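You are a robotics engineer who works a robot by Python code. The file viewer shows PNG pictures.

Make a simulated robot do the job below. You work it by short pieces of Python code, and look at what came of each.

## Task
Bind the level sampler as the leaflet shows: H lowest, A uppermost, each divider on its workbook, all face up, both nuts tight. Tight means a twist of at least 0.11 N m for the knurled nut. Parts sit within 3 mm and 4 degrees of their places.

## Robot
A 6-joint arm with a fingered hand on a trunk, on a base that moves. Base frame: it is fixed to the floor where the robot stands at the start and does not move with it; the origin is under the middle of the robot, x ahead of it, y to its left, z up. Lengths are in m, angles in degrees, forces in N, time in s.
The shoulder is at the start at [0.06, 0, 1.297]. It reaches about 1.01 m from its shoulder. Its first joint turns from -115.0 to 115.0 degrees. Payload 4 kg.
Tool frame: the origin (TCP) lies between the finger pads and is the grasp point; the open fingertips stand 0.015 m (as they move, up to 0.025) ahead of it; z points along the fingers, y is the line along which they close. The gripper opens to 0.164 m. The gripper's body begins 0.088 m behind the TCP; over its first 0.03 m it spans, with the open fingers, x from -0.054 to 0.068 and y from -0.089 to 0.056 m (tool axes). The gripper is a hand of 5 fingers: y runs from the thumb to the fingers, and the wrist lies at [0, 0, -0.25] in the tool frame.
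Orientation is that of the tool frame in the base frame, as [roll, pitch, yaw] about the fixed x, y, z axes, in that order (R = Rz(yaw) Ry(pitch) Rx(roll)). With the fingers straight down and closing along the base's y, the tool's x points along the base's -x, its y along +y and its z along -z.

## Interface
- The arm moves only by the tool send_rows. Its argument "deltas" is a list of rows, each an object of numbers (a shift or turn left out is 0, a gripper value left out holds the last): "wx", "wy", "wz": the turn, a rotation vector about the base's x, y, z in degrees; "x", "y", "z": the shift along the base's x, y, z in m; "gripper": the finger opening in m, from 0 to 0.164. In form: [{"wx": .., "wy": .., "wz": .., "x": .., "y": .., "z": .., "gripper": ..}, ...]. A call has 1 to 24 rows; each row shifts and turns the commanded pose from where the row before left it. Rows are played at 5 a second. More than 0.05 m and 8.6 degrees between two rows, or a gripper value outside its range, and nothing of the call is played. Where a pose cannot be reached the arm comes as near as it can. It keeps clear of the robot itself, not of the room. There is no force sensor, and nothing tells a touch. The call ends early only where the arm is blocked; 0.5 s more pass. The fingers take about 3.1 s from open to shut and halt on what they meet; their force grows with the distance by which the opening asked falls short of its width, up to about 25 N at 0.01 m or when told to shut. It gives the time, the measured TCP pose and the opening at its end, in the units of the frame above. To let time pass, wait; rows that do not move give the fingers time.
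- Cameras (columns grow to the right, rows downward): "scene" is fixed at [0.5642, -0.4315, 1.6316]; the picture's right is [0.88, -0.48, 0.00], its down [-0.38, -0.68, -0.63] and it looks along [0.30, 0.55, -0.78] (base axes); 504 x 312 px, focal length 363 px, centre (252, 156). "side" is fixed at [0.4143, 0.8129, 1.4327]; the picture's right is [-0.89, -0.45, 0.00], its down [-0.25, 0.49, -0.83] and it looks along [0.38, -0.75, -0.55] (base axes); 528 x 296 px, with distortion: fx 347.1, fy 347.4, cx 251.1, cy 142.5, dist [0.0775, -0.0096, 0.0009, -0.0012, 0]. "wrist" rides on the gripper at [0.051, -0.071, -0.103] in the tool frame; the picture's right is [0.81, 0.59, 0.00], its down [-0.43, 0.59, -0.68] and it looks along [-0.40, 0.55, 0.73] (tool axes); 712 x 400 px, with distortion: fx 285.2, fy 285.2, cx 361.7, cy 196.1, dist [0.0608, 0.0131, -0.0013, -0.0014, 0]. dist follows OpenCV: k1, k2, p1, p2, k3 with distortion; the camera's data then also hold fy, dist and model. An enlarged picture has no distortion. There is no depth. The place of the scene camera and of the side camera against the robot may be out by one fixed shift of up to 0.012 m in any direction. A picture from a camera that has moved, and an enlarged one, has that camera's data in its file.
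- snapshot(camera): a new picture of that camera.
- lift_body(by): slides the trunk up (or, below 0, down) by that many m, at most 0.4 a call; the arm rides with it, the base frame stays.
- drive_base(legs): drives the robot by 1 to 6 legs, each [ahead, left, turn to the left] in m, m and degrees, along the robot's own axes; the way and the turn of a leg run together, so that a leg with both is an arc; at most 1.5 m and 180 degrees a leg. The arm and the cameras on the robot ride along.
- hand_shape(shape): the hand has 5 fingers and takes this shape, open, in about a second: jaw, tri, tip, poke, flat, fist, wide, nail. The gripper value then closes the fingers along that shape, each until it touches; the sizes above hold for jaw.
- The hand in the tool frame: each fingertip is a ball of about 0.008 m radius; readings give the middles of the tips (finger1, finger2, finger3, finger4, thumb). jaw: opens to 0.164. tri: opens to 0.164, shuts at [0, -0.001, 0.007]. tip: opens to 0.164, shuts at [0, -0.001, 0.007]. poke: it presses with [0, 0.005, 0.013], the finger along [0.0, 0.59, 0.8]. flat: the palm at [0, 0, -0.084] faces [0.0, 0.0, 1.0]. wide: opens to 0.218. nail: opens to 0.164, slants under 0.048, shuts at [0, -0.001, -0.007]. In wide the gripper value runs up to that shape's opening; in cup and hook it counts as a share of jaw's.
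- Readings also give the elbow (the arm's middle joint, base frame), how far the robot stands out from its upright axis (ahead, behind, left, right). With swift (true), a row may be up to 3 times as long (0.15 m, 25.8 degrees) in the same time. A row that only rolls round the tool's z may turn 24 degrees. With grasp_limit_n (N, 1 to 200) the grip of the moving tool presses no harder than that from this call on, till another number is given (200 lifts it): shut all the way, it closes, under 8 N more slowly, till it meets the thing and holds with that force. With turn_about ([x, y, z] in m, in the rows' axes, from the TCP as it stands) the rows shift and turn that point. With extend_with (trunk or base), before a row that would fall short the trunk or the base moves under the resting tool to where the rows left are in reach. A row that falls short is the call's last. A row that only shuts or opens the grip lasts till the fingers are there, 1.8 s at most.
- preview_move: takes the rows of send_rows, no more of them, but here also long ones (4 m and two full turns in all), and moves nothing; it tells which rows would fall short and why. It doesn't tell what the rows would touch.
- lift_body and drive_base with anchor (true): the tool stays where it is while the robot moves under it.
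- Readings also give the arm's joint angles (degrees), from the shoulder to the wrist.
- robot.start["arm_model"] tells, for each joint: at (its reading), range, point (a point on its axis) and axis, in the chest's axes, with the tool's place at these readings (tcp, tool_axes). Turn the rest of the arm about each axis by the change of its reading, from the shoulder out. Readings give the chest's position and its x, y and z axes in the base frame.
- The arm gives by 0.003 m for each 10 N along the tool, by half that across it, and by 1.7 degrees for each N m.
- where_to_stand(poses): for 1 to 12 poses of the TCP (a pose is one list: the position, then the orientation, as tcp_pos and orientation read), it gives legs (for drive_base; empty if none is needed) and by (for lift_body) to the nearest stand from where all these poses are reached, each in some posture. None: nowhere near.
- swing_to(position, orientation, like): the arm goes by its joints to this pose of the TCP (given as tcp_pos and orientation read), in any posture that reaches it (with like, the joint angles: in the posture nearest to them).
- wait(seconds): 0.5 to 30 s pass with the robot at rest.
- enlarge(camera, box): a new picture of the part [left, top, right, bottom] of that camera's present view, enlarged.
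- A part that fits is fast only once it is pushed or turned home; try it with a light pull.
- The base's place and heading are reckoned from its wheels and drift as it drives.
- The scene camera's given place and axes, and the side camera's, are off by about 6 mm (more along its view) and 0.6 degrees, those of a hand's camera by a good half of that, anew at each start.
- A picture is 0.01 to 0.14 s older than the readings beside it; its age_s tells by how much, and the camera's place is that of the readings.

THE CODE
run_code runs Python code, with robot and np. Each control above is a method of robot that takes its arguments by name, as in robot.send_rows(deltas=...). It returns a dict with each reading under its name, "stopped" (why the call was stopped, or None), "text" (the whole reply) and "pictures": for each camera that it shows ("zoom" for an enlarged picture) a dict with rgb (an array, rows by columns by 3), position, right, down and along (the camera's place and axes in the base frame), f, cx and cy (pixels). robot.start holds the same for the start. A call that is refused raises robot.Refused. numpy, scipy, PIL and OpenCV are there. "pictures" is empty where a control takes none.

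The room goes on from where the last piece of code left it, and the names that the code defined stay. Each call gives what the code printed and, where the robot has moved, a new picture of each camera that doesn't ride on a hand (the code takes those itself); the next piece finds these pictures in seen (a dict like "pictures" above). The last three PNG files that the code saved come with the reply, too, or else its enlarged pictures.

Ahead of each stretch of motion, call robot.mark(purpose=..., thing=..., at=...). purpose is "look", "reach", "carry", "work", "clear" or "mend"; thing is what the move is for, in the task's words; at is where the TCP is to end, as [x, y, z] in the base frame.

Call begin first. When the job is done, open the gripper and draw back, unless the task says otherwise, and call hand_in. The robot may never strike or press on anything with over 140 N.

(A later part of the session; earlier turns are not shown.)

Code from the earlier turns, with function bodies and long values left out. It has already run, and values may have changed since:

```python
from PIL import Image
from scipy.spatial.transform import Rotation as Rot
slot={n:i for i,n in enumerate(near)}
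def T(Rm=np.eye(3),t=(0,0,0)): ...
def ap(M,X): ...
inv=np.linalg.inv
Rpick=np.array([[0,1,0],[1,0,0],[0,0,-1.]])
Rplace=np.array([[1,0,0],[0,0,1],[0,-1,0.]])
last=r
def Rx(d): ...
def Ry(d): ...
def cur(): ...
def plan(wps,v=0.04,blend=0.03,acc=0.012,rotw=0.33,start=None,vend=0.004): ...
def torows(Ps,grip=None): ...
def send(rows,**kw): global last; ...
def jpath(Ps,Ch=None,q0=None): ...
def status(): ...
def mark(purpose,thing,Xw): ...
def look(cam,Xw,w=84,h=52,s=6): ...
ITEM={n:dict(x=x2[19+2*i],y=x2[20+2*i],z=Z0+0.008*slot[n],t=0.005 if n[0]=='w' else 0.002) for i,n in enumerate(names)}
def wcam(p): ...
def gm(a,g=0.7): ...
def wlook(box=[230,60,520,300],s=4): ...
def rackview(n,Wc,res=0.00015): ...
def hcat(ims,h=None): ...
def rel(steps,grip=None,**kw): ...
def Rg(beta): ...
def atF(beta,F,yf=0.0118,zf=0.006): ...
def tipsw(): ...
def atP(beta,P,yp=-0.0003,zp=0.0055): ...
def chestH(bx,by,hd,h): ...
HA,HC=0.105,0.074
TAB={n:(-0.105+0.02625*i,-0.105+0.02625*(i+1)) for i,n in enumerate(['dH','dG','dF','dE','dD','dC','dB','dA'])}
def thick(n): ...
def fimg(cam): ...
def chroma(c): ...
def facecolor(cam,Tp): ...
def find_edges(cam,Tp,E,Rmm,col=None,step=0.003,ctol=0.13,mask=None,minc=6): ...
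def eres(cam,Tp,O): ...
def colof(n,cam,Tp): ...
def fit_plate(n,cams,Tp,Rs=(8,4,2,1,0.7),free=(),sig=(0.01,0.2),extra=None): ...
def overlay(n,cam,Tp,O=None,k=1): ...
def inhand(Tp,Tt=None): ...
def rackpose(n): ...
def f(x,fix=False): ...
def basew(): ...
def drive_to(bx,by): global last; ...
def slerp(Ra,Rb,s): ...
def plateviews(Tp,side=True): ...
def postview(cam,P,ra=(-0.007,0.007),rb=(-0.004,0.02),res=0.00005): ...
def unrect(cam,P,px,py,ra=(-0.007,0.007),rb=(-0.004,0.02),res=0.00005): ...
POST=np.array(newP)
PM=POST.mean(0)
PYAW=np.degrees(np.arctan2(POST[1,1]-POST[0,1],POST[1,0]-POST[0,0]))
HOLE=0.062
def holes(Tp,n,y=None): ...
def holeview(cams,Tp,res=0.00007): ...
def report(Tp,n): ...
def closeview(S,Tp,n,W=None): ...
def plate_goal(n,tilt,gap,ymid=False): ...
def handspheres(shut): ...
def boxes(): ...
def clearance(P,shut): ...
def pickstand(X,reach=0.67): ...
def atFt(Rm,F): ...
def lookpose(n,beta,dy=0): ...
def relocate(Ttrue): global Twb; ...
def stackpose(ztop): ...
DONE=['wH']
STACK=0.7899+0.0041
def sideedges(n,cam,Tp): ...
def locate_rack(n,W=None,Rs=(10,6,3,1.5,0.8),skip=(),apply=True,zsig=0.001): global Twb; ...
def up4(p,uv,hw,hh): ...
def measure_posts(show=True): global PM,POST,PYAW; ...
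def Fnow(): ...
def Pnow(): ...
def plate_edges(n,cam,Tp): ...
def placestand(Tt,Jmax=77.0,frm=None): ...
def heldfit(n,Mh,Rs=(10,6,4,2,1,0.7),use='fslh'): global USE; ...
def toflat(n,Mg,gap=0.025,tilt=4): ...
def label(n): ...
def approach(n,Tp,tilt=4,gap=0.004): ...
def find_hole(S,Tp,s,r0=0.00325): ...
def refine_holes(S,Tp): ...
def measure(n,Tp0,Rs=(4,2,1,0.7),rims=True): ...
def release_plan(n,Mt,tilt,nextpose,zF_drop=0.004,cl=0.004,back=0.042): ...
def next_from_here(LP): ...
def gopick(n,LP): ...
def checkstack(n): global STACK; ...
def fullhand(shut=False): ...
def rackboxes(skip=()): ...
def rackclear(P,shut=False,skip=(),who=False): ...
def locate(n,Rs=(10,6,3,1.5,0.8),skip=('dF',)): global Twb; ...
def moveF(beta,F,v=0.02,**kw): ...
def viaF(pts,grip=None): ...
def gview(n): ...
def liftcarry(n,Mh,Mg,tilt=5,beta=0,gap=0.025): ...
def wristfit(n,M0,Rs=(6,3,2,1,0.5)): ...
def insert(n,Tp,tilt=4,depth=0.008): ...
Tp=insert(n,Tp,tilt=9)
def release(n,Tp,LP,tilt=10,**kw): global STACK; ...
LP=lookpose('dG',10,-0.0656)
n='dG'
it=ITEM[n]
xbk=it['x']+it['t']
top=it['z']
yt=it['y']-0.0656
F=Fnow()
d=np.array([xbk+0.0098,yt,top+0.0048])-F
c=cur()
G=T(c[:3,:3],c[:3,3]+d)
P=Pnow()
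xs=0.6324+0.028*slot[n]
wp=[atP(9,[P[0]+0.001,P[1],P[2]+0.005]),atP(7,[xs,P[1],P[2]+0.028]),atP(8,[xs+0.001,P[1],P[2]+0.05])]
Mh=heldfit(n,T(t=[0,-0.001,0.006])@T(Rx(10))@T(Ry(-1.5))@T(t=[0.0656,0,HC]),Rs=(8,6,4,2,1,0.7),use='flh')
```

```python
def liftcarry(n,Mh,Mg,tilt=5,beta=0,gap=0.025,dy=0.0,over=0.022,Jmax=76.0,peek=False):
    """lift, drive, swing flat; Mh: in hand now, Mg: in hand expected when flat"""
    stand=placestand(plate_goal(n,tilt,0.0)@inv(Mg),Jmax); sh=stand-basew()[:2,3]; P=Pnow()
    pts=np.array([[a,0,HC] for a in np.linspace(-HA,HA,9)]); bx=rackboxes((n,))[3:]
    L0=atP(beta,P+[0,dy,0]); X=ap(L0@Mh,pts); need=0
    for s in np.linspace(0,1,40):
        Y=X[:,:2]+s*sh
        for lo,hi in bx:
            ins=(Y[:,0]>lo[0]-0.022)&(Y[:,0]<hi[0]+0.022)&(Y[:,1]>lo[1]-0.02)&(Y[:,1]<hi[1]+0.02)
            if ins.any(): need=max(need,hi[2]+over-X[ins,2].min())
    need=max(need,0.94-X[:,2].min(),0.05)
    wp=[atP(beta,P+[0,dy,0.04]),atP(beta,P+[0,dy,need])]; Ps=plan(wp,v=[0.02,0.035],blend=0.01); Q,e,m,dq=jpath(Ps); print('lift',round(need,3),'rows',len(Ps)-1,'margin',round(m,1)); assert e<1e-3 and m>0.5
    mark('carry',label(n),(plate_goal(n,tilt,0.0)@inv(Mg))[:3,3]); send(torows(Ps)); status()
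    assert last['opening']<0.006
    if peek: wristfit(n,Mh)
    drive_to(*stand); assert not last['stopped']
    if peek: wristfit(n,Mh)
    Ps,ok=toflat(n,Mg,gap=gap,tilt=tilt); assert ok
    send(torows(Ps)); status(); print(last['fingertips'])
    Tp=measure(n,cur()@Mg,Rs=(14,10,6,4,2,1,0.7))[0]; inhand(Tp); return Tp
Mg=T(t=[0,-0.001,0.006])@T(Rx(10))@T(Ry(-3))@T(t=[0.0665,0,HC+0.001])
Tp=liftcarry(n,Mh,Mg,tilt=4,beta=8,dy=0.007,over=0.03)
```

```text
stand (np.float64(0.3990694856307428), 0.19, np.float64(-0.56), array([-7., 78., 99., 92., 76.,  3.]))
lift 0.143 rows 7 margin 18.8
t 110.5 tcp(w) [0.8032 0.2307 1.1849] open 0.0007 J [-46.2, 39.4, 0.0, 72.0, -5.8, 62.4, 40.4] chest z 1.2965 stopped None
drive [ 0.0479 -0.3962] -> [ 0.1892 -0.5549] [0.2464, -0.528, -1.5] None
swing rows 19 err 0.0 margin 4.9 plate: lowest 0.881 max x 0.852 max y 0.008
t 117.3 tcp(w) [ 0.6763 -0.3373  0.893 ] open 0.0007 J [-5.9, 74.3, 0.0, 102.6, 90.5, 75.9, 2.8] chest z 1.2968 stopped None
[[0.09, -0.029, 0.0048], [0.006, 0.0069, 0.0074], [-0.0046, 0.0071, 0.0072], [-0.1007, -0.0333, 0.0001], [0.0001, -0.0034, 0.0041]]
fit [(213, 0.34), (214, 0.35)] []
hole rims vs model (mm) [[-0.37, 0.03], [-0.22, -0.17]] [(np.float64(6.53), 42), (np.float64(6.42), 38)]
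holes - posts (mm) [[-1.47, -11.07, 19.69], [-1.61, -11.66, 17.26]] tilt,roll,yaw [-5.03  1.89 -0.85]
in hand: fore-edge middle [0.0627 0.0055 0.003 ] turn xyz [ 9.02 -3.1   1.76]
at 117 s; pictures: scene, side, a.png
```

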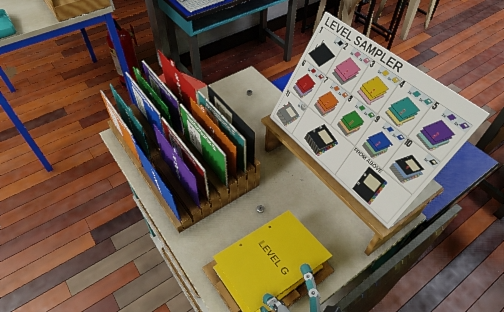

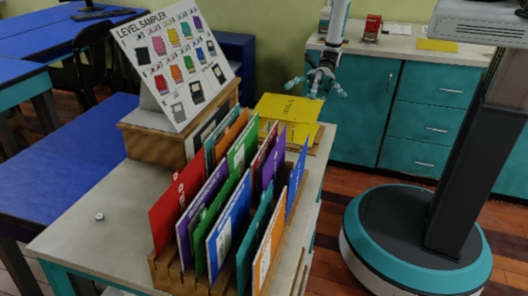

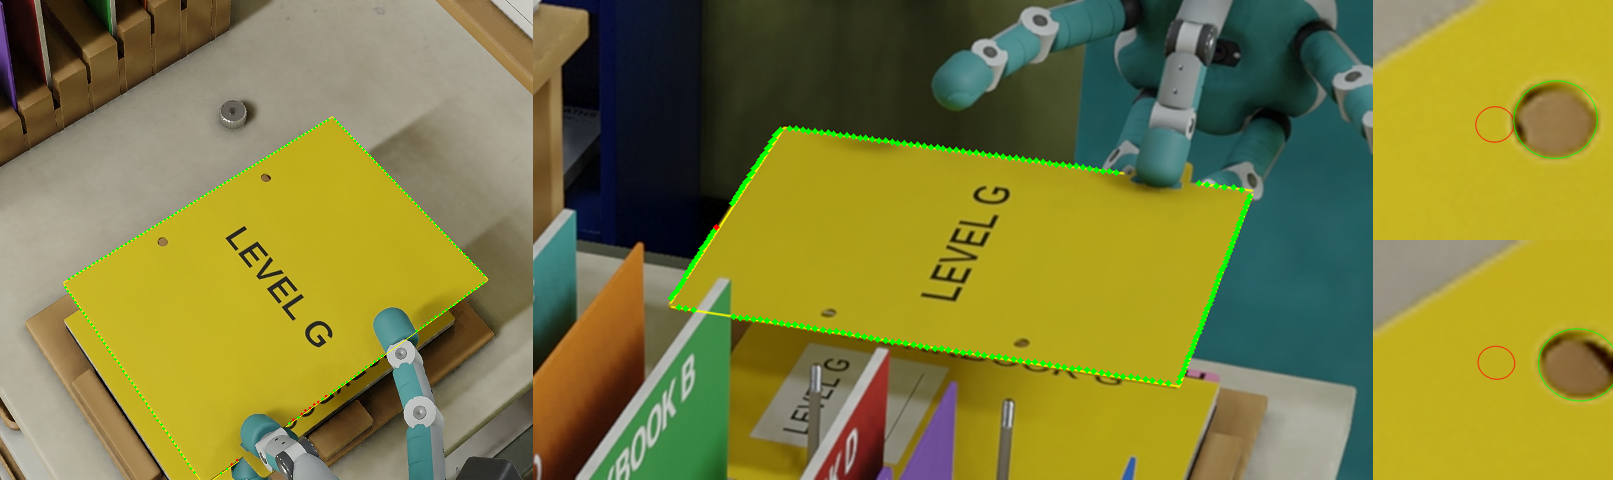

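```python
import inspect
status()
```

```text
t 117.3 tcp(w) [ 0.6763 -0.3373  0.893 ] open 0.0007 J [-5.9, 74.3, 0.0, 102.6, 90.5, 75.9, 2.8] chest z 1.2968 stopped None
at 117 s; pictures: none, as the robot has not moved
```

```python
Tp=approach(n,Tp,tilt=4)
```

```text
rows 3 margin 4.1 clear 0.0424
t 118.2 tcp(w) [ 0.6772 -0.3277  0.8727] open 0.0007 J [-7.3, 78.2, 0.0, 98.9, 91.8, 76.9, 1.0] chest z 1.2968 stopped None
fit [(217, 0.37), (201, 0.49)] []
hole rims vs model (mm) [[-0.42, 0.09], [-0.26, -0.02]] [(np.float64(6.45), 47), (np.float64(6.39), 45)]
holes - posts (mm) [[-0.63, 0.4, 2.32], [-0.72, 0.66, 2.17]] tilt,roll,yaw [-4.11  0.23 -0.31]
at 118 s; pictures: scene, side, a.png
```

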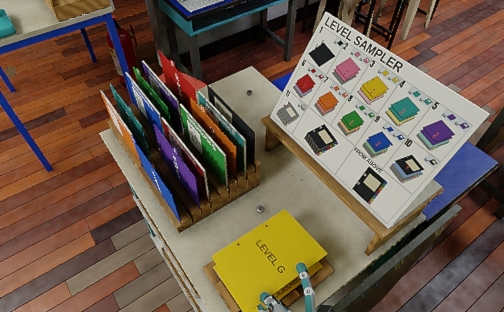

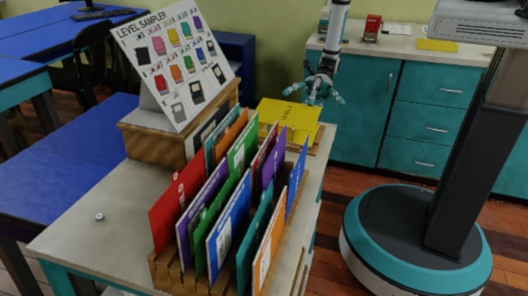

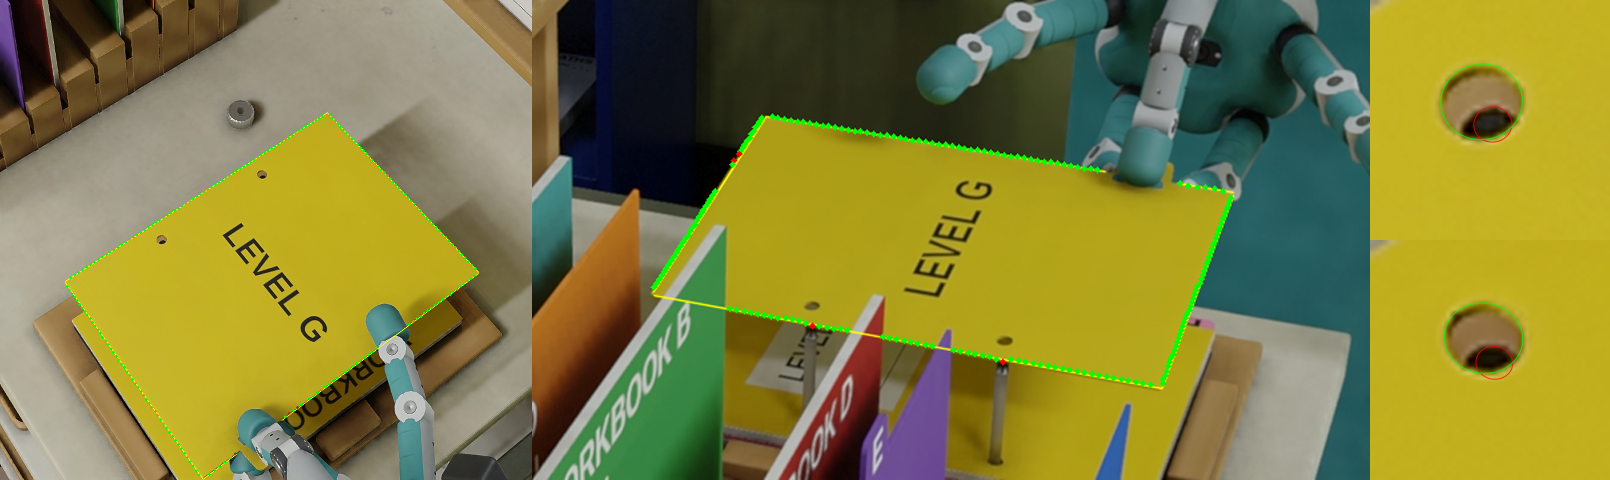

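```python
Tp=insert(n,Tp,tilt=4)
```

```text
clear 0.0306
t 119.7 tcp(w) [ 0.6783 -0.3271  0.8632] open 0.0006 J [-7.2, 79.7, 0.0, 97.6, 92.0, 76.9, 0.1] chest z 1.2968 stopped None
fit [(213, 0.28), (185, 0.27)] []
hole rims vs model (mm) [[0.51, 0.01], [0.32, -0.07]] [(np.float64(7.36), 20), (np.float64(7.23), 32)]
holes - posts (mm) [[-0.02, 0.09, -6.93], [-0.11, 0.36, -6.01]] tilt,roll,yaw [-4.12 -0.54 -0.34]
at 120 s; pictures: scene, side, a.png
```

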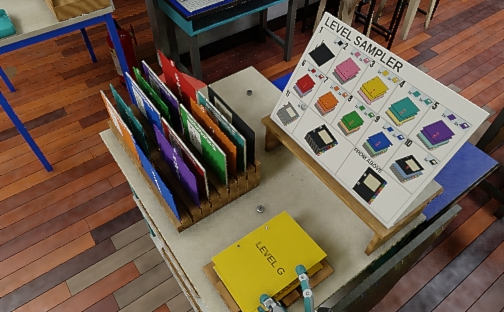

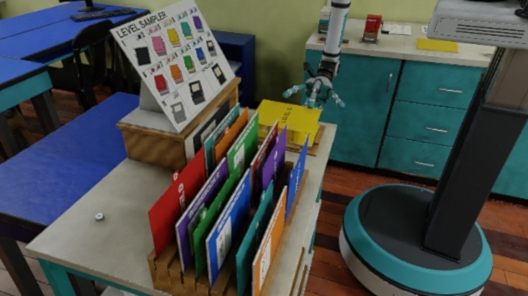

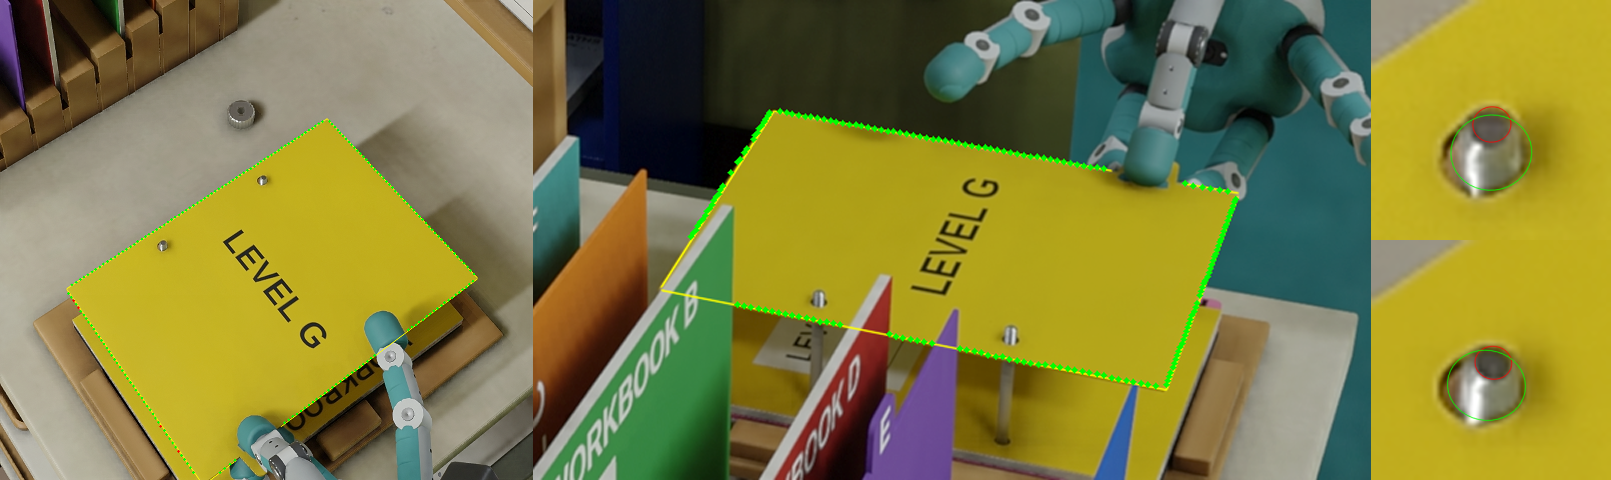

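```python
for k in ITEM: print(k, {a:(round(float(b),4)) for a,b in ITEM[k].items() if np.isscalar(b) and not isinstance(b,str)})
print(TAB); print(HA,HC,HOLE,Rpick,Rplace,POST,PYAW)
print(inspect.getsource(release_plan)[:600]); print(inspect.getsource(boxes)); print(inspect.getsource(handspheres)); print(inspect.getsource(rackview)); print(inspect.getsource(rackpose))
```

```text
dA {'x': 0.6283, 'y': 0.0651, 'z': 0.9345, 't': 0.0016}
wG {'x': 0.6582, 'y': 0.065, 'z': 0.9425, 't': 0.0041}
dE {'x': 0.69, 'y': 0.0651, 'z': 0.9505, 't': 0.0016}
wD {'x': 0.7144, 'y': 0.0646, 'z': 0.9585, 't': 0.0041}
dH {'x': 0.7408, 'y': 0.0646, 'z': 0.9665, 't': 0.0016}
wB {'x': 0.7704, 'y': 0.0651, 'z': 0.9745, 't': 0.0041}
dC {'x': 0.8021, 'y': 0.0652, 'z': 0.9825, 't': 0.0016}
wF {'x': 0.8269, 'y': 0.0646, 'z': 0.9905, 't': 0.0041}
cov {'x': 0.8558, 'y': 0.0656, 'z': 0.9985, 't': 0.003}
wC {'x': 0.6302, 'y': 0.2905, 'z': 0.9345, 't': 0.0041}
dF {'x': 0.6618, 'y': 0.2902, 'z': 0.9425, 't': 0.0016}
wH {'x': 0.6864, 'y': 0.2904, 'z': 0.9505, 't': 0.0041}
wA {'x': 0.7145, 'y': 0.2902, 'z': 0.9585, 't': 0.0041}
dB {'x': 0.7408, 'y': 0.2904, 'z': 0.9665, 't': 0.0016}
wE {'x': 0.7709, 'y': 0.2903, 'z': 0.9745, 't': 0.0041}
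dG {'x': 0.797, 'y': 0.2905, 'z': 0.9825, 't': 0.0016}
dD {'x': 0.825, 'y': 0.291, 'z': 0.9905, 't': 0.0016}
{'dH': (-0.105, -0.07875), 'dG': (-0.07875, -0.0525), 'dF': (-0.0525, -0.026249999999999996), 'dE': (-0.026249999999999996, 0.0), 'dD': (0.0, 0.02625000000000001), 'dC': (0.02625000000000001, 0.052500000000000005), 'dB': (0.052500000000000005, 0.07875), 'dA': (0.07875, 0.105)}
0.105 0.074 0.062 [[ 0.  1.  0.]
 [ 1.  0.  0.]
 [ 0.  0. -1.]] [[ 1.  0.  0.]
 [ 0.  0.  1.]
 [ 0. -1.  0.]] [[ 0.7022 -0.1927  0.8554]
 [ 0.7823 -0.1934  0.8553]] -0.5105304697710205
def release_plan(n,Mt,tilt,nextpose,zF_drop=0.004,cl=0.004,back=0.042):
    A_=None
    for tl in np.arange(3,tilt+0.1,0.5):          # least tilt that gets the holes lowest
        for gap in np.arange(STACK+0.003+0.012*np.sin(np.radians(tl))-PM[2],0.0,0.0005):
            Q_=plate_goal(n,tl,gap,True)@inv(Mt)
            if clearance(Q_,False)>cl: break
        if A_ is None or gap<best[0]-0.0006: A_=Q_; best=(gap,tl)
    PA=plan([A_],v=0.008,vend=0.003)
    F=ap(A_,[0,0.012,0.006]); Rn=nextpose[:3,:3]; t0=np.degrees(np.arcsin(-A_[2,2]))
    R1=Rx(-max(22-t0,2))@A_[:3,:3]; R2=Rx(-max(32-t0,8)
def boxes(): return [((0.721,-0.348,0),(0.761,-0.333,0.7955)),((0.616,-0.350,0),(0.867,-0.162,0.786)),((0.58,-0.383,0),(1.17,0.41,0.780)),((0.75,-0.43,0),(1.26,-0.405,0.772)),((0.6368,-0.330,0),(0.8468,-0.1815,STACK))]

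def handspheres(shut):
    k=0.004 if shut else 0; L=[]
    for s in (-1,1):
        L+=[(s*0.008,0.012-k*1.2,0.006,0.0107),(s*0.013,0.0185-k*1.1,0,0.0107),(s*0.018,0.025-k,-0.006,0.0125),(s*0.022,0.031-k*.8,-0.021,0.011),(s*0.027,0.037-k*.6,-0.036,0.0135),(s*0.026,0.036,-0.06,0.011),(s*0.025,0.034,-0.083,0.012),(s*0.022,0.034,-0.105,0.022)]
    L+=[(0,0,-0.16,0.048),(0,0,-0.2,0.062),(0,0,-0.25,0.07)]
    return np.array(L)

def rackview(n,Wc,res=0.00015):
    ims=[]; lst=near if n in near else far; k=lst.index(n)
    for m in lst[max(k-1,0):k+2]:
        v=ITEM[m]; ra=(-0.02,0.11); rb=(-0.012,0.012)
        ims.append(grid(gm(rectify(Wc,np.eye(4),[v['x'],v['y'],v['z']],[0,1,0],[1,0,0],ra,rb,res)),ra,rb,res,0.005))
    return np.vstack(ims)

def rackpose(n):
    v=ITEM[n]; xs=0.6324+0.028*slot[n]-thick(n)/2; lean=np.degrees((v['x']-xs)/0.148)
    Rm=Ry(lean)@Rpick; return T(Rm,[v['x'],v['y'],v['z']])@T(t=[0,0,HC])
at 120 s; pictures: none, as the robot has not moved
```

```python
LP=lookpose('wF',12,-0.002); release(n,Tp,LP)
prev=n; n='wF'; gopick(n,LP); checkstack(prev); Wc=locate(n)
```

```text
release: hole gap, tilt [-0.0471 10.    ] tcp [ 0.678  -0.3251  0.8369] drop 0.012 rows 5 20 clear [0.0043 0.0057 0.0078 0.0148 0.0203 0.0357 0.0551] joints [0.   4.1  9.24]
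min J4 81.0 rack clear 0.084 on the drive 0.034
t 122.2 tcp(w) [ 0.6757 -0.3256  0.8365] open 0.0155 J [-8.3, 80.2, 0.0, 97.4, 93.3, 71.4, 0.1] chest z 1.2968 stopped None
planned [ 0.678  -0.3251  0.8369]
t 126.6 tcp(w) [ 0.823  -0.2208  1.0437] open 0.0155 J [-41.3, 46.4, 0.0, 82.2, -9.5, 41.5, 39.5] chest z 1.2981 stopped None
drive [-0.0372  0.281 ] -> [ 0.1957 -0.2664] [0.2193, -0.2407, -1.8] None
t 129.4 tcp(w) [0.8299 0.0667 1.0439] open 0.0155 J [-41.4, 46.4, 0.0, 82.3, -9.6, 41.5, 39.6] chest z 1.2961 stopped None
post match 0.85 [0.79 0.99 0.  ]; post match 0.94 [0.66 0.39 0.  ]; [ 0.7425 -0.1928  0.8554] -0.53 0.08
fit [(201, 0.2), (158, 0.29)] []
top of dG at 0.8025 expected 0.8013
holes - posts (mm) [[-1.0, 0.16, -53.94], [-0.98, -0.08, -53.87]] tilt,roll,yaw [ 0.48  0.06 -0.69]
hand is really at (mm) [-1.2 -3.  -1.6] turn [ 0.12 -0.06  0.13] {'wB': (76, np.float64(0.2)), 'dC': (54, np.float64(0.3)), 'wF': (55, np.float64(-0.1)), 'cov': (117, np.float64(-0.4)), 'dB': (0, np.float64(0.0)), 'wE': (0, np.float64(0.0)), 'dD': (0, np.float64(0.0))}
at 129 s; pictures: scene, side, b.png, c.png, a.png
```

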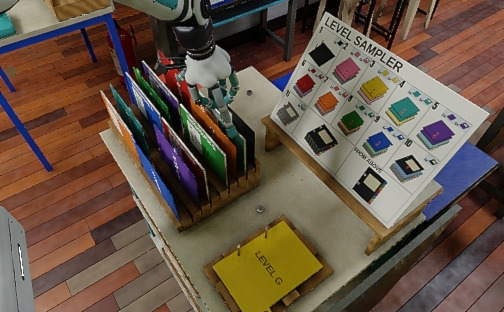

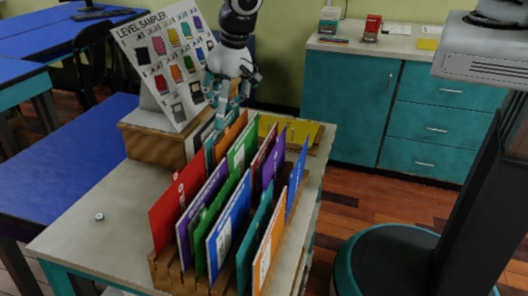

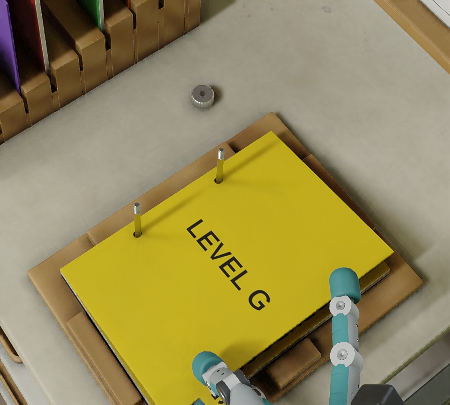

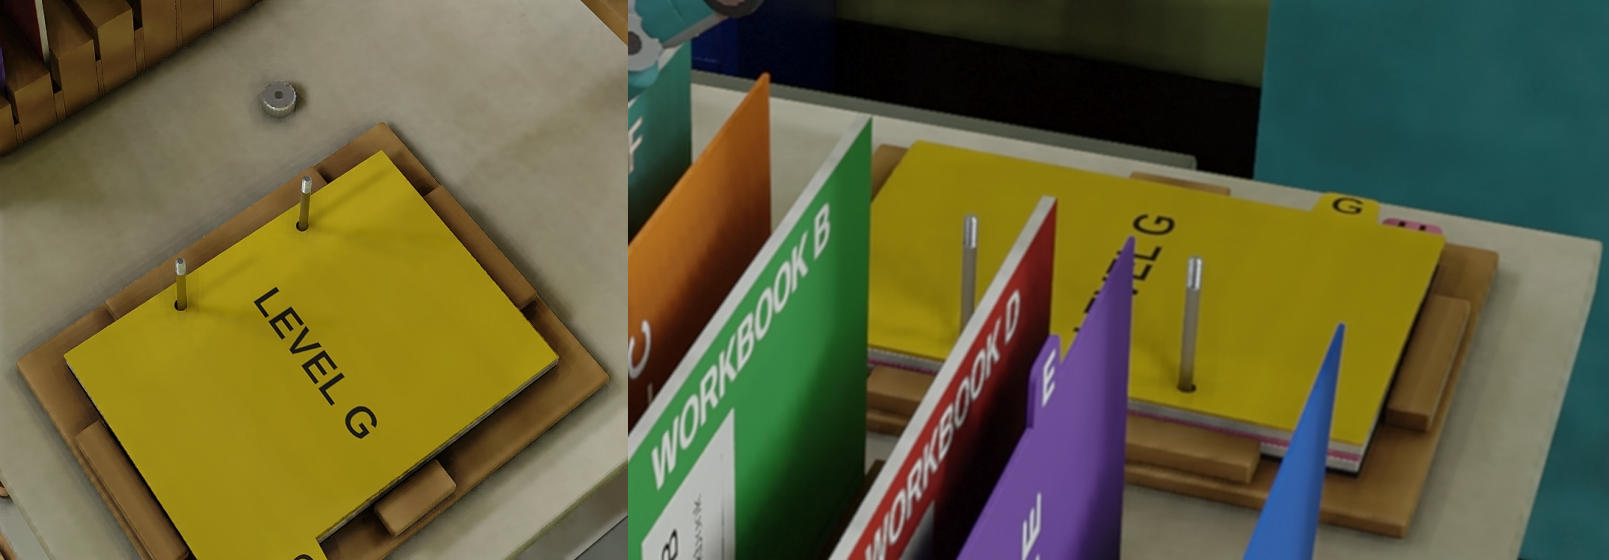

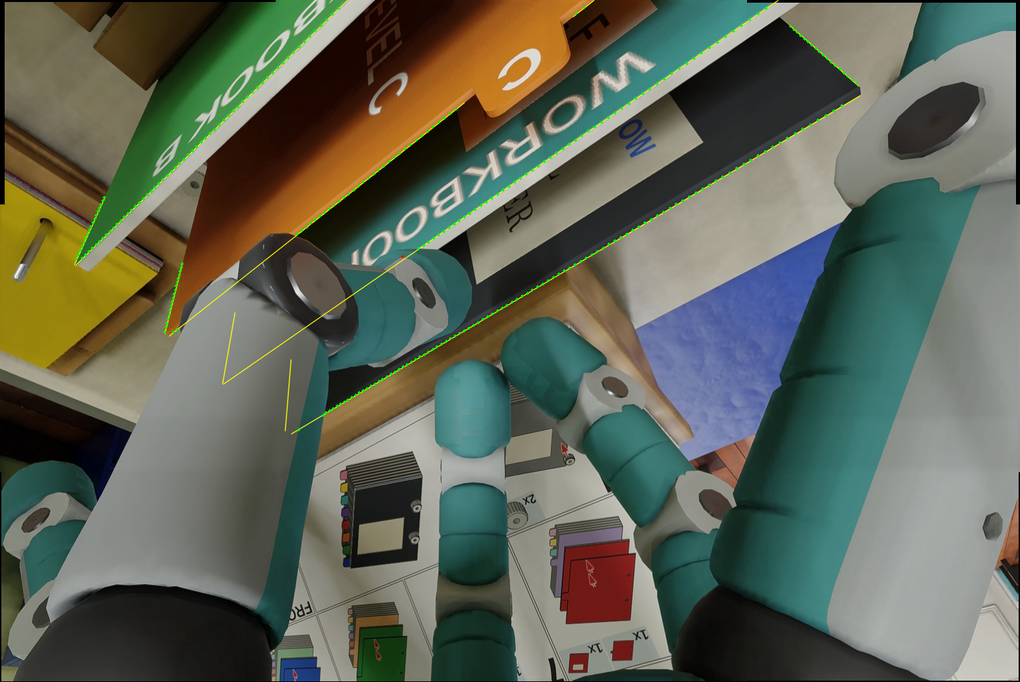

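```python
it=ITEM[n]; xbk=it['x']+it['t']; top=it['z']; yt=it['y']-0.002
mark('reach',label(n),atF(12,[xbk+0.0074,yt,top])[:3,3])
moveF(12,[xbk+0.012,yt,top+0.02],v=0.015); Wc=locate(n,Rs=(3,1.5,0.8)); print(tipsw()-[xbk,yt,top])
S=look('scene',[xbk,yt,top],110,110); D=look('side',[xbk,yt,top],70,70); Image.fromarray(hcat([gm(S['rgb'],0.8),gm(D['rgb'],0.8)],600)).save('b.png')
```

```text
t 130.3 tcp(w) [0.8288 0.0635 1.0149] open 0.0155 J [-41.3, 49.0, 0.0, 82.2, -10.1, 39.0, 40.2] chest z 1.2961 stopped None
hand is really at (mm) [-0.7  0.7  1.6] turn [ 0.07 -0.07  0.13] {'wB': (84, np.float64(0.3)), 'dC': (48, np.float64(0.3)), 'wF': (54, np.float64(-0.1)), 'cov': (73, np.float64(-0.5)), 'dB': (0, np.float64(0.0)), 'wE': (0, np.float64(0.0)), 'dD': (0, np.float64(0.0))}
[[-0.041   0.1142  0.0292]
 [ 0.0105  0.0104  0.022 ]
 [ 0.0111 -0.0085  0.0216]
 [-0.0405 -0.1112  0.0285]
 [-0.0157  0.0016  0.0169]]
at 130 s; pictures: scene, side, a.png, b.png
```

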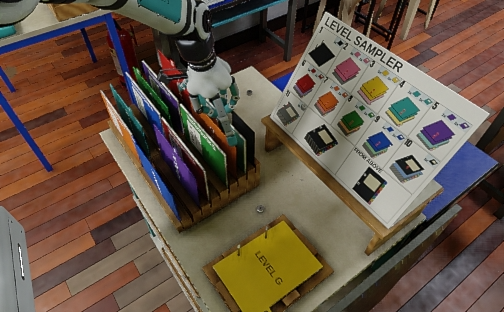

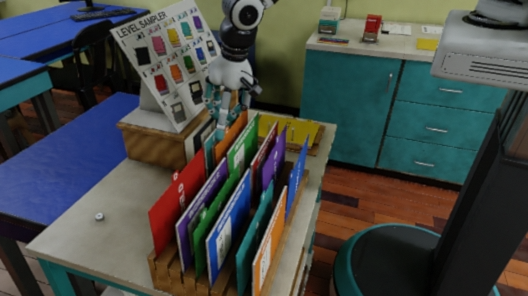

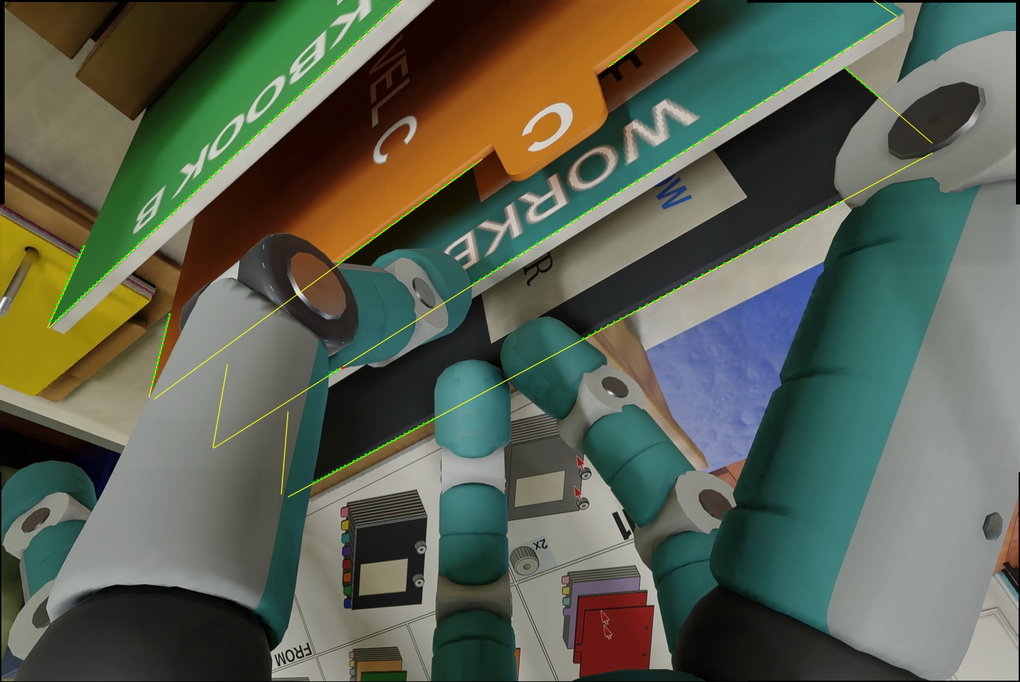

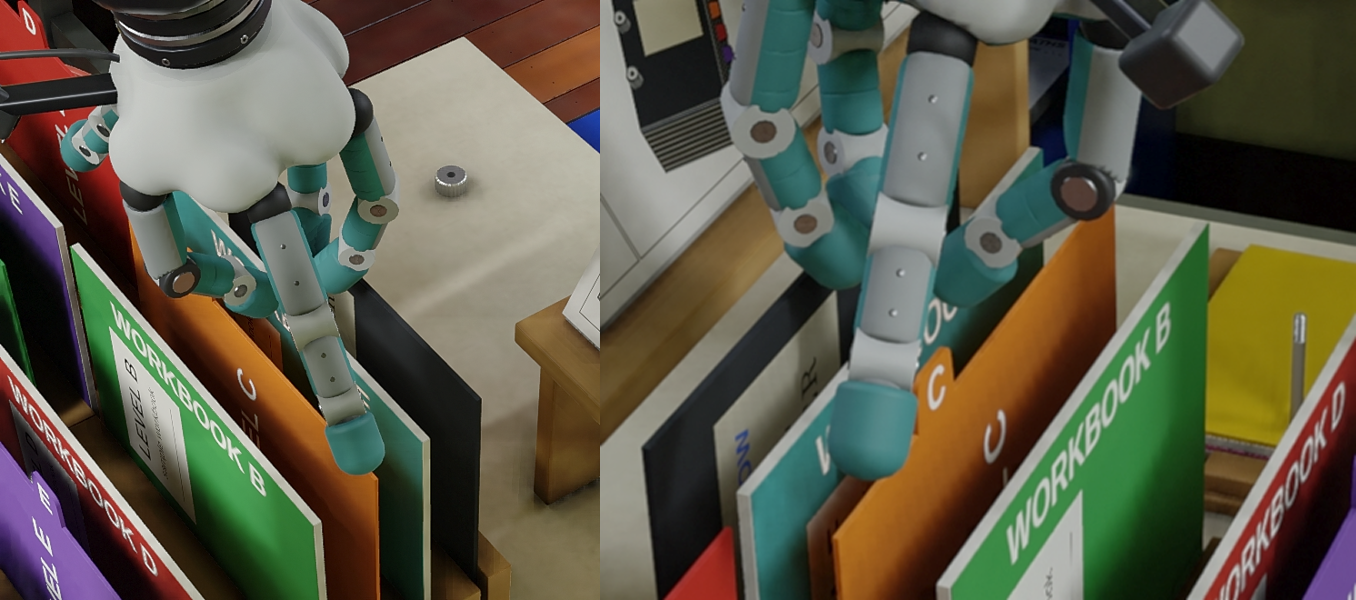

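```python
viaF([(0.0125,0.014),(0.0128,0.009),(0.0112,0.006),(0.0093,0.003),(0.0074,0.0)])
def peek(X,wr=True):
    S=look('scene',X,90,90); D=look('side',X,60,60); ims=[gm(S['rgb'],0.8),gm(D['rgb'],0.8)]
    if wr: ims.append(gm(wlook([250,60,520,280],4)['rgb'],0.8))
    Image.fromarray(hcat(ims,560)).save('a.png')
peek([xbk,yt,top])
```

```text
t 131.8 tcp(w) [0.8249 0.0636 0.9946] open 0.0155 J [-41.4, 50.7, 0.0, 82.9, -10.6, 36.7, 41.0] chest z 1.2961 stopped None
[[-0.0441  0.1136  0.0073]
 [ 0.0074  0.0099  0.0001]
 [ 0.0079 -0.009  -0.0003]
 [-0.0437 -0.1118  0.0066]
 [-0.0189  0.0011 -0.005 ]]
at 132 s; pictures: scene, side
```

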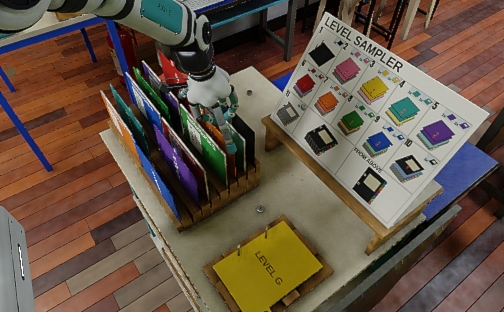

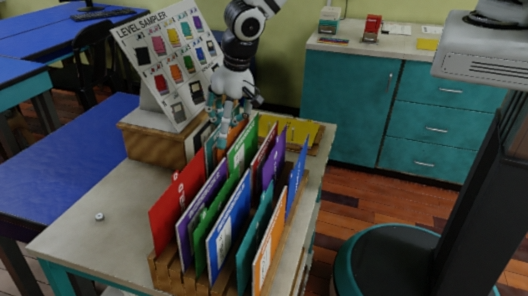

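View /workdir/runs/start0/a.png

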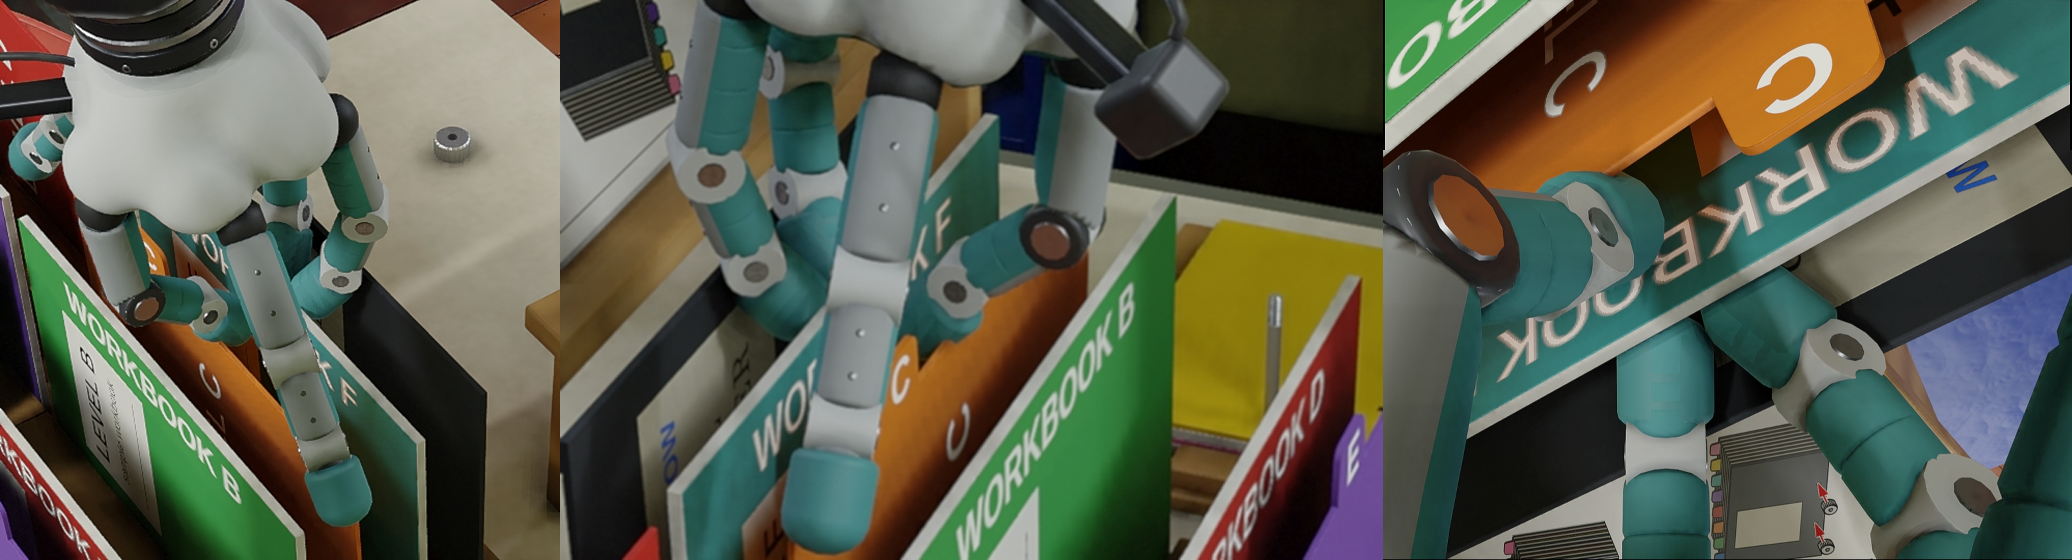

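```python
def peek(X,wr=True):
    S=look('scene',X,90,90); D=look('side',X,60,60); ims=[gm(S['rgb'],0.8),gm(D['rgb'],0.8)]
    if wr: ims.append(gm(wlook([250,60,520,280],4)['rgb'],0.8))
    Image.fromarray(hcat(ims,520)[:,:1990]).save('a.png')
rel([(0,0,-0.001),(0,0,-0.001),(0,0,0),(0,0,0)],grip=0.0); status(); print(tipsw()-[xbk,yt,top])
Mh=inv(cur())@rackpose(n)
P=Pnow(); mark('carry',label(n),P+[-0.011,0,0.031])
Ps=plan([atP(9,P+[0.001,0,0.012]),atP(6,P+[0.001,0,0.031])],v=0.012,blend=0.005); send(torows(Ps)); status(); print(tipsw()-[xbk,yt,top])
Mh=heldfit(n,inv(cur())@T(t=[0,0,0.029])@rackpose(n),use='flh')
```

```text
t 133.0 tcp(w) [0.8258 0.0619 0.9922] open 0.0006 J [-41.4, 51.0, 0.0, 82.6, -10.6, 36.6, 40.9] chest z 1.296 stopped None
[[-0.0407  0.1064  0.001 ]
 [ 0.0039  0.0049 -0.0044]
 [ 0.0038 -0.0069 -0.0034]
 [-0.0398 -0.1074  0.001 ]
 [-0.0095 -0.0008 -0.0049]]
t 134.2 tcp(w) [0.8269 0.0624 1.0231] open 0.0001 J [-40.1, 50.7, 0.0, 77.2, -4.4, 46.7, 34.6] chest z 1.2961 stopped None
[[-0.0327  0.0884  0.0247]
 [ 0.0044  0.0054  0.0256]
 [ 0.0038 -0.0061  0.0253]
 [-0.0346 -0.0946  0.0265]
 [-0.0096 -0.0006  0.026 ]]
fit [(88, 0.69), (103, 0.24), (42, 0.08)] [-0.      0.0006  0.0009 -0.0001 -0.0002  0.0055]
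in hand: fore-edge middle [ 0.003  -0.0013 -0.0005] turn xyz [8.33 0.04 0.02]
lowest corner [[ 0.8203 -0.0393  0.8753]
 [ 0.8201  0.1707  0.8758]]
at 134 s; pictures: scene, side, a.png
```

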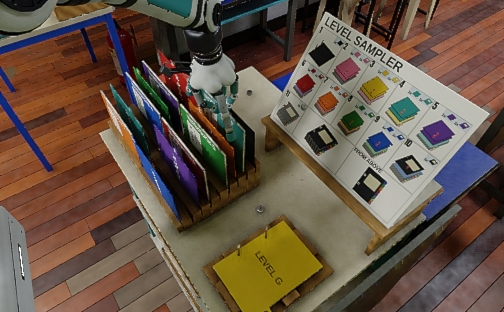

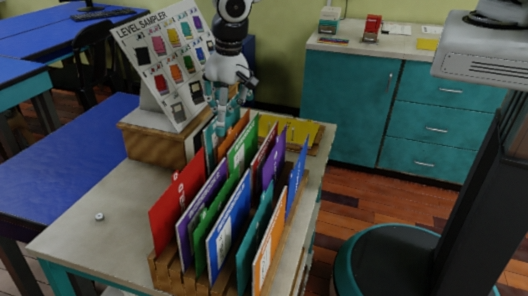

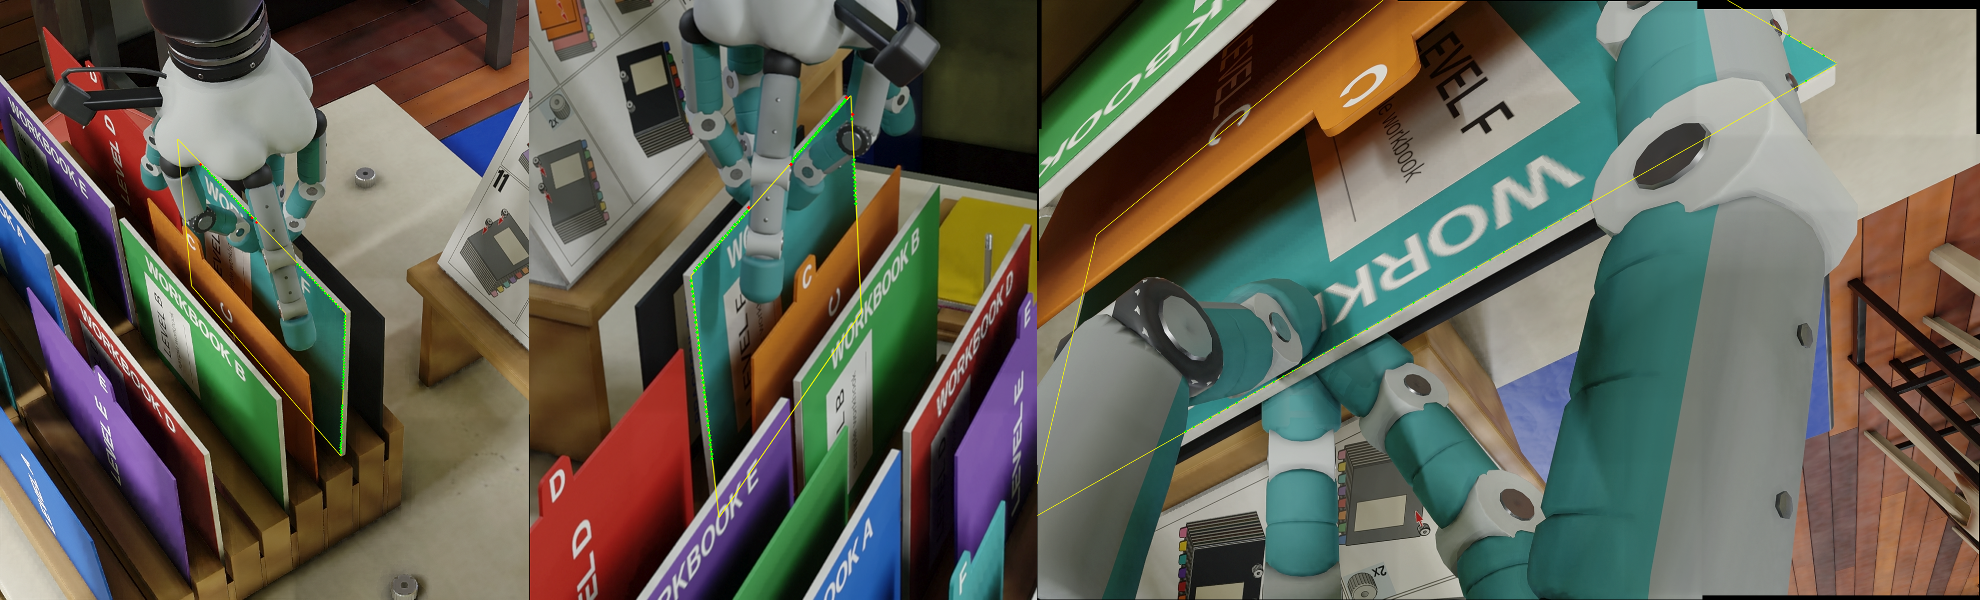

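```python
P=Pnow(); zb=ap(cur()@Mh,np.array([[-HA,0,HC],[HA,0,HC]]))[:,2].mean(); dz=0.8675-zb-0.0005; print(dz)
Ps=plan([atP(4,P+[-0.0085,0,-0.001]),atP(3,P+[-0.0095,0,dz])],v=0.007,blend=0.004,vend=0.003)
mark('carry',label(n),Ps[-1][:3,3]); send(torows(Ps)+[dict(gripper=0.015)]); status()
topn=0.8675+0.148; P=Pnow(); print(tipsw()-[0.82,yt,topn])
mark('reach',label(n),[P[0],P[1],topn-0.014]); send(torows(plan([atP(3,[P[0],P[1],topn-0.020])],v=0.006,vend=0.003))); status(); print(tipsw()-[0.82,yt,topn])
Mh=heldfit(n,inv(cur())@T(Rpick,[P[0]-0.002,ITEM[n]['y'],topn-HC]),use='flh')
```

```text
-0.008552563751543285
t 136.5 tcp(w) [0.818  0.062  1.0152] open 0.0156 J [-39.9, 52.0, 0.0, 75.8, -1.9, 49.5, 32.7] chest z 1.2961 stopped None
[[-0.0393  0.1095  0.0069]
 [ 0.0109  0.0089 -0.0069]
 [ 0.0117 -0.0102 -0.0071]
 [-0.0375 -0.1081  0.0049]
 [-0.0165 -0.0004 -0.0067]]
t 137.6 tcp(w) [0.8164 0.0625 1.0025] open 0.0154 J [-39.9, 53.3, 0.0, 75.7, -2.0, 48.3, 32.8] chest z 1.2961 stopped None
[[-0.0411  0.1128 -0.0038]
 [ 0.0094  0.0093 -0.0196]
 [ 0.009  -0.0092 -0.0186]
 [-0.0398 -0.1118 -0.0053]
 [-0.0181  0.0001 -0.0194]]
fit [(67, 0.15), (94, 0.16), (46, 0.04)] [-0.0001  0.0007  0.0002 -0.0003 -0.0005  0.0032]
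in hand: fore-edge middle [ 0.0028  0.0034 -0.0127] turn xyz [8.74 0.07 0.16]
lowest corner [[ 0.8042 -0.0395  0.868 ]
 [ 0.8046  0.1705  0.8682]]
at 138 s; pictures: scene, side, a.png
```

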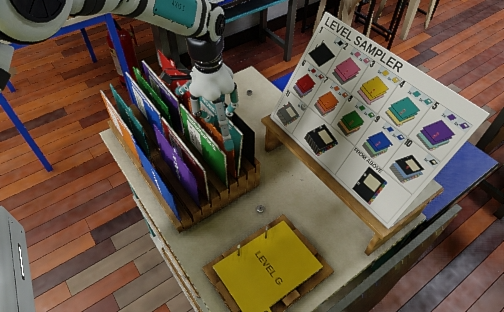

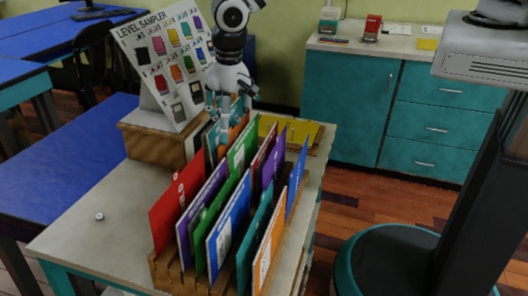

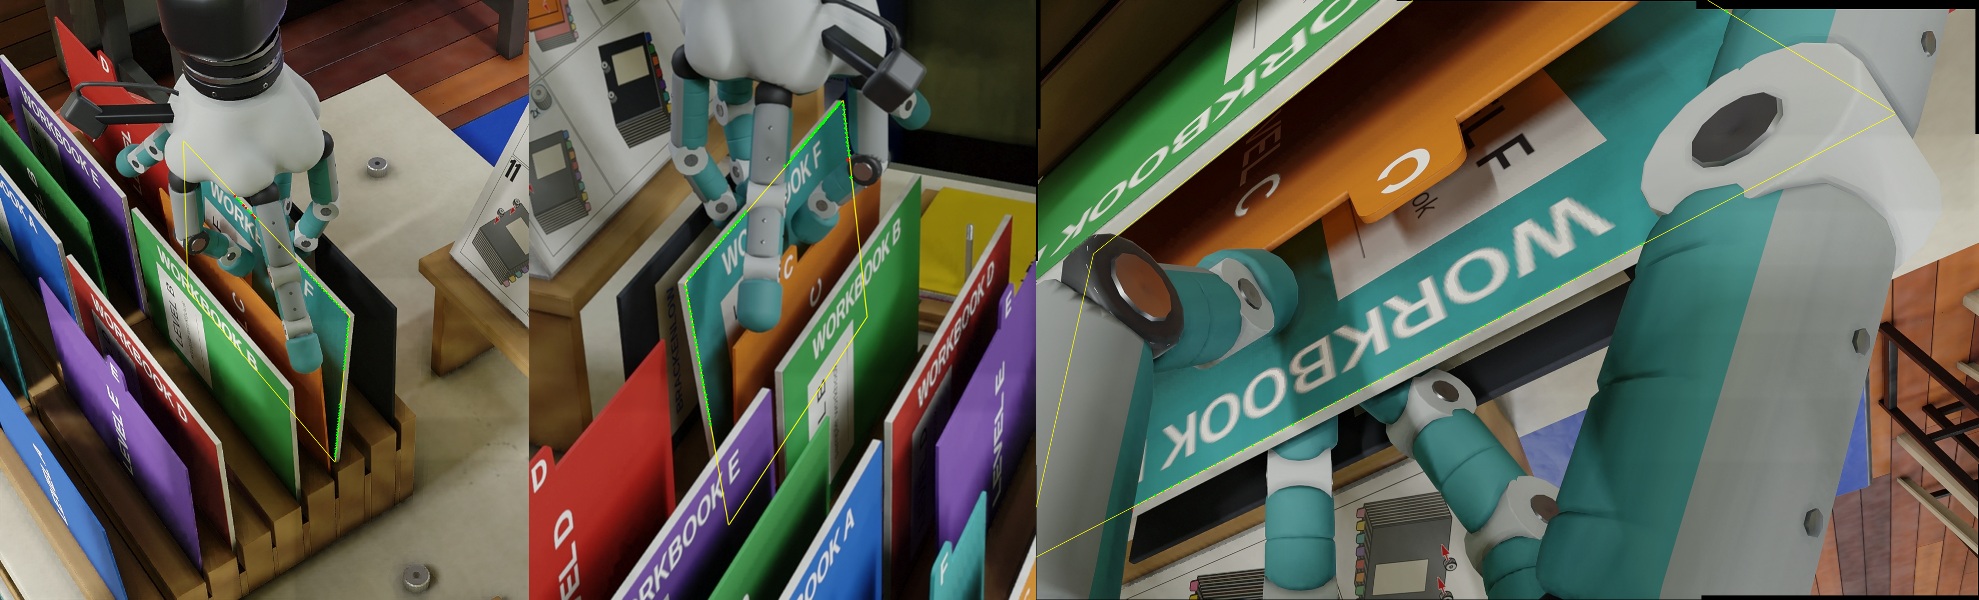

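```python
def Mof(p,pitch,yaw=0,roll=0):
    R_=Rot.from_rotvec([pitch,yaw,roll],degrees=True).as_matrix(); return T(R_,np.array(p,float)-R_@[0,0,-HC])
rel([(0.001,0,-0.001),(0.0005,0,-0.0005),(0,0,0),(0,0,0)],grip=0.0); status()
Mh=Mof([0.0028,-0.0005,-0.014],4); Mg=Mof([0.0028,-0.002,-0.012],-2)
Tp=liftcarry(n,Mh,Mg,tilt=6,beta=0,peek=True)
```

```text
t 138.8 tcp(w) [0.8186 0.062  0.9991] open 0.0 J [-39.8, 53.6, 0.0, 75.4, -2.0, 48.3, 32.7] chest z 1.296 stopped None
stand (np.float64(0.49092533351053536), 0.11, np.float64(-0.7549999999999997), array([-28., 100.,  46., 104.,  76.,  33.]))
lift 0.152 rows 8 margin 14.3
t 140.8 tcp(w) [0.8206 0.0622 1.1515] open 0.0 J [-39.2, 43.4, 0.0, 70.0, 0.2, 66.2, 30.7] chest z 1.2961 stopped None
in hand: fore-edge middle [ 0.0191  0.0027 -0.0074] turn xyz [ 9.83 -2.37  8.08]
pinch in plate (a, depth) [-0.0185  0.0142]
drive [-0.0154 -0.4907] -> [ 0.1118 -0.7531] [0.1902, -0.7286, -1.4] None
in hand: fore-edge middle [ 0.0205  0.0029 -0.0061] turn xyz [ 9.52 -3.11  8.86]
pinch in plate (a, depth) [-0.0198  0.0133]
swing rows 19 err 0.0 margin 4.6 plate: lowest 0.883 max x 0.848 max y -0.177
t 148.6 tcp(w) [ 0.7359 -0.3177  0.8938] open 0.0 J [-26.5, 93.5, 0.0, 54.8, 104.4, 76.6, 30.5] chest z 1.2963 stopped None
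[[0.0951, -0.0309, 0.0039], [0.0062, 0.005, 0.0066], [-0.0044, 0.0041, 0.0088], [-0.0994, -0.0319, 0.0], [-0.0002, -0.0104, 0.0075]]
fit [(181, 0.31), (215, 0.24)] []
hole rims vs model (mm) [[-0.76, 0.08], [-0.44, 0.12]] [(np.float64(6.41), 48), (np.float64(6.44), 48)]
holes - posts (mm) [[-5.04, -1.86, 20.83], [-5.44, -1.93, 12.85]] tilt,roll,yaw [-9.74  5.87 -0.08]
in hand: fore-edge middle [ 0.0029 -0.0046 -0.0107] turn xyz [-5.68 -0.74  5.69]
at 149 s; pictures: scene, side, b.png, a.png
```

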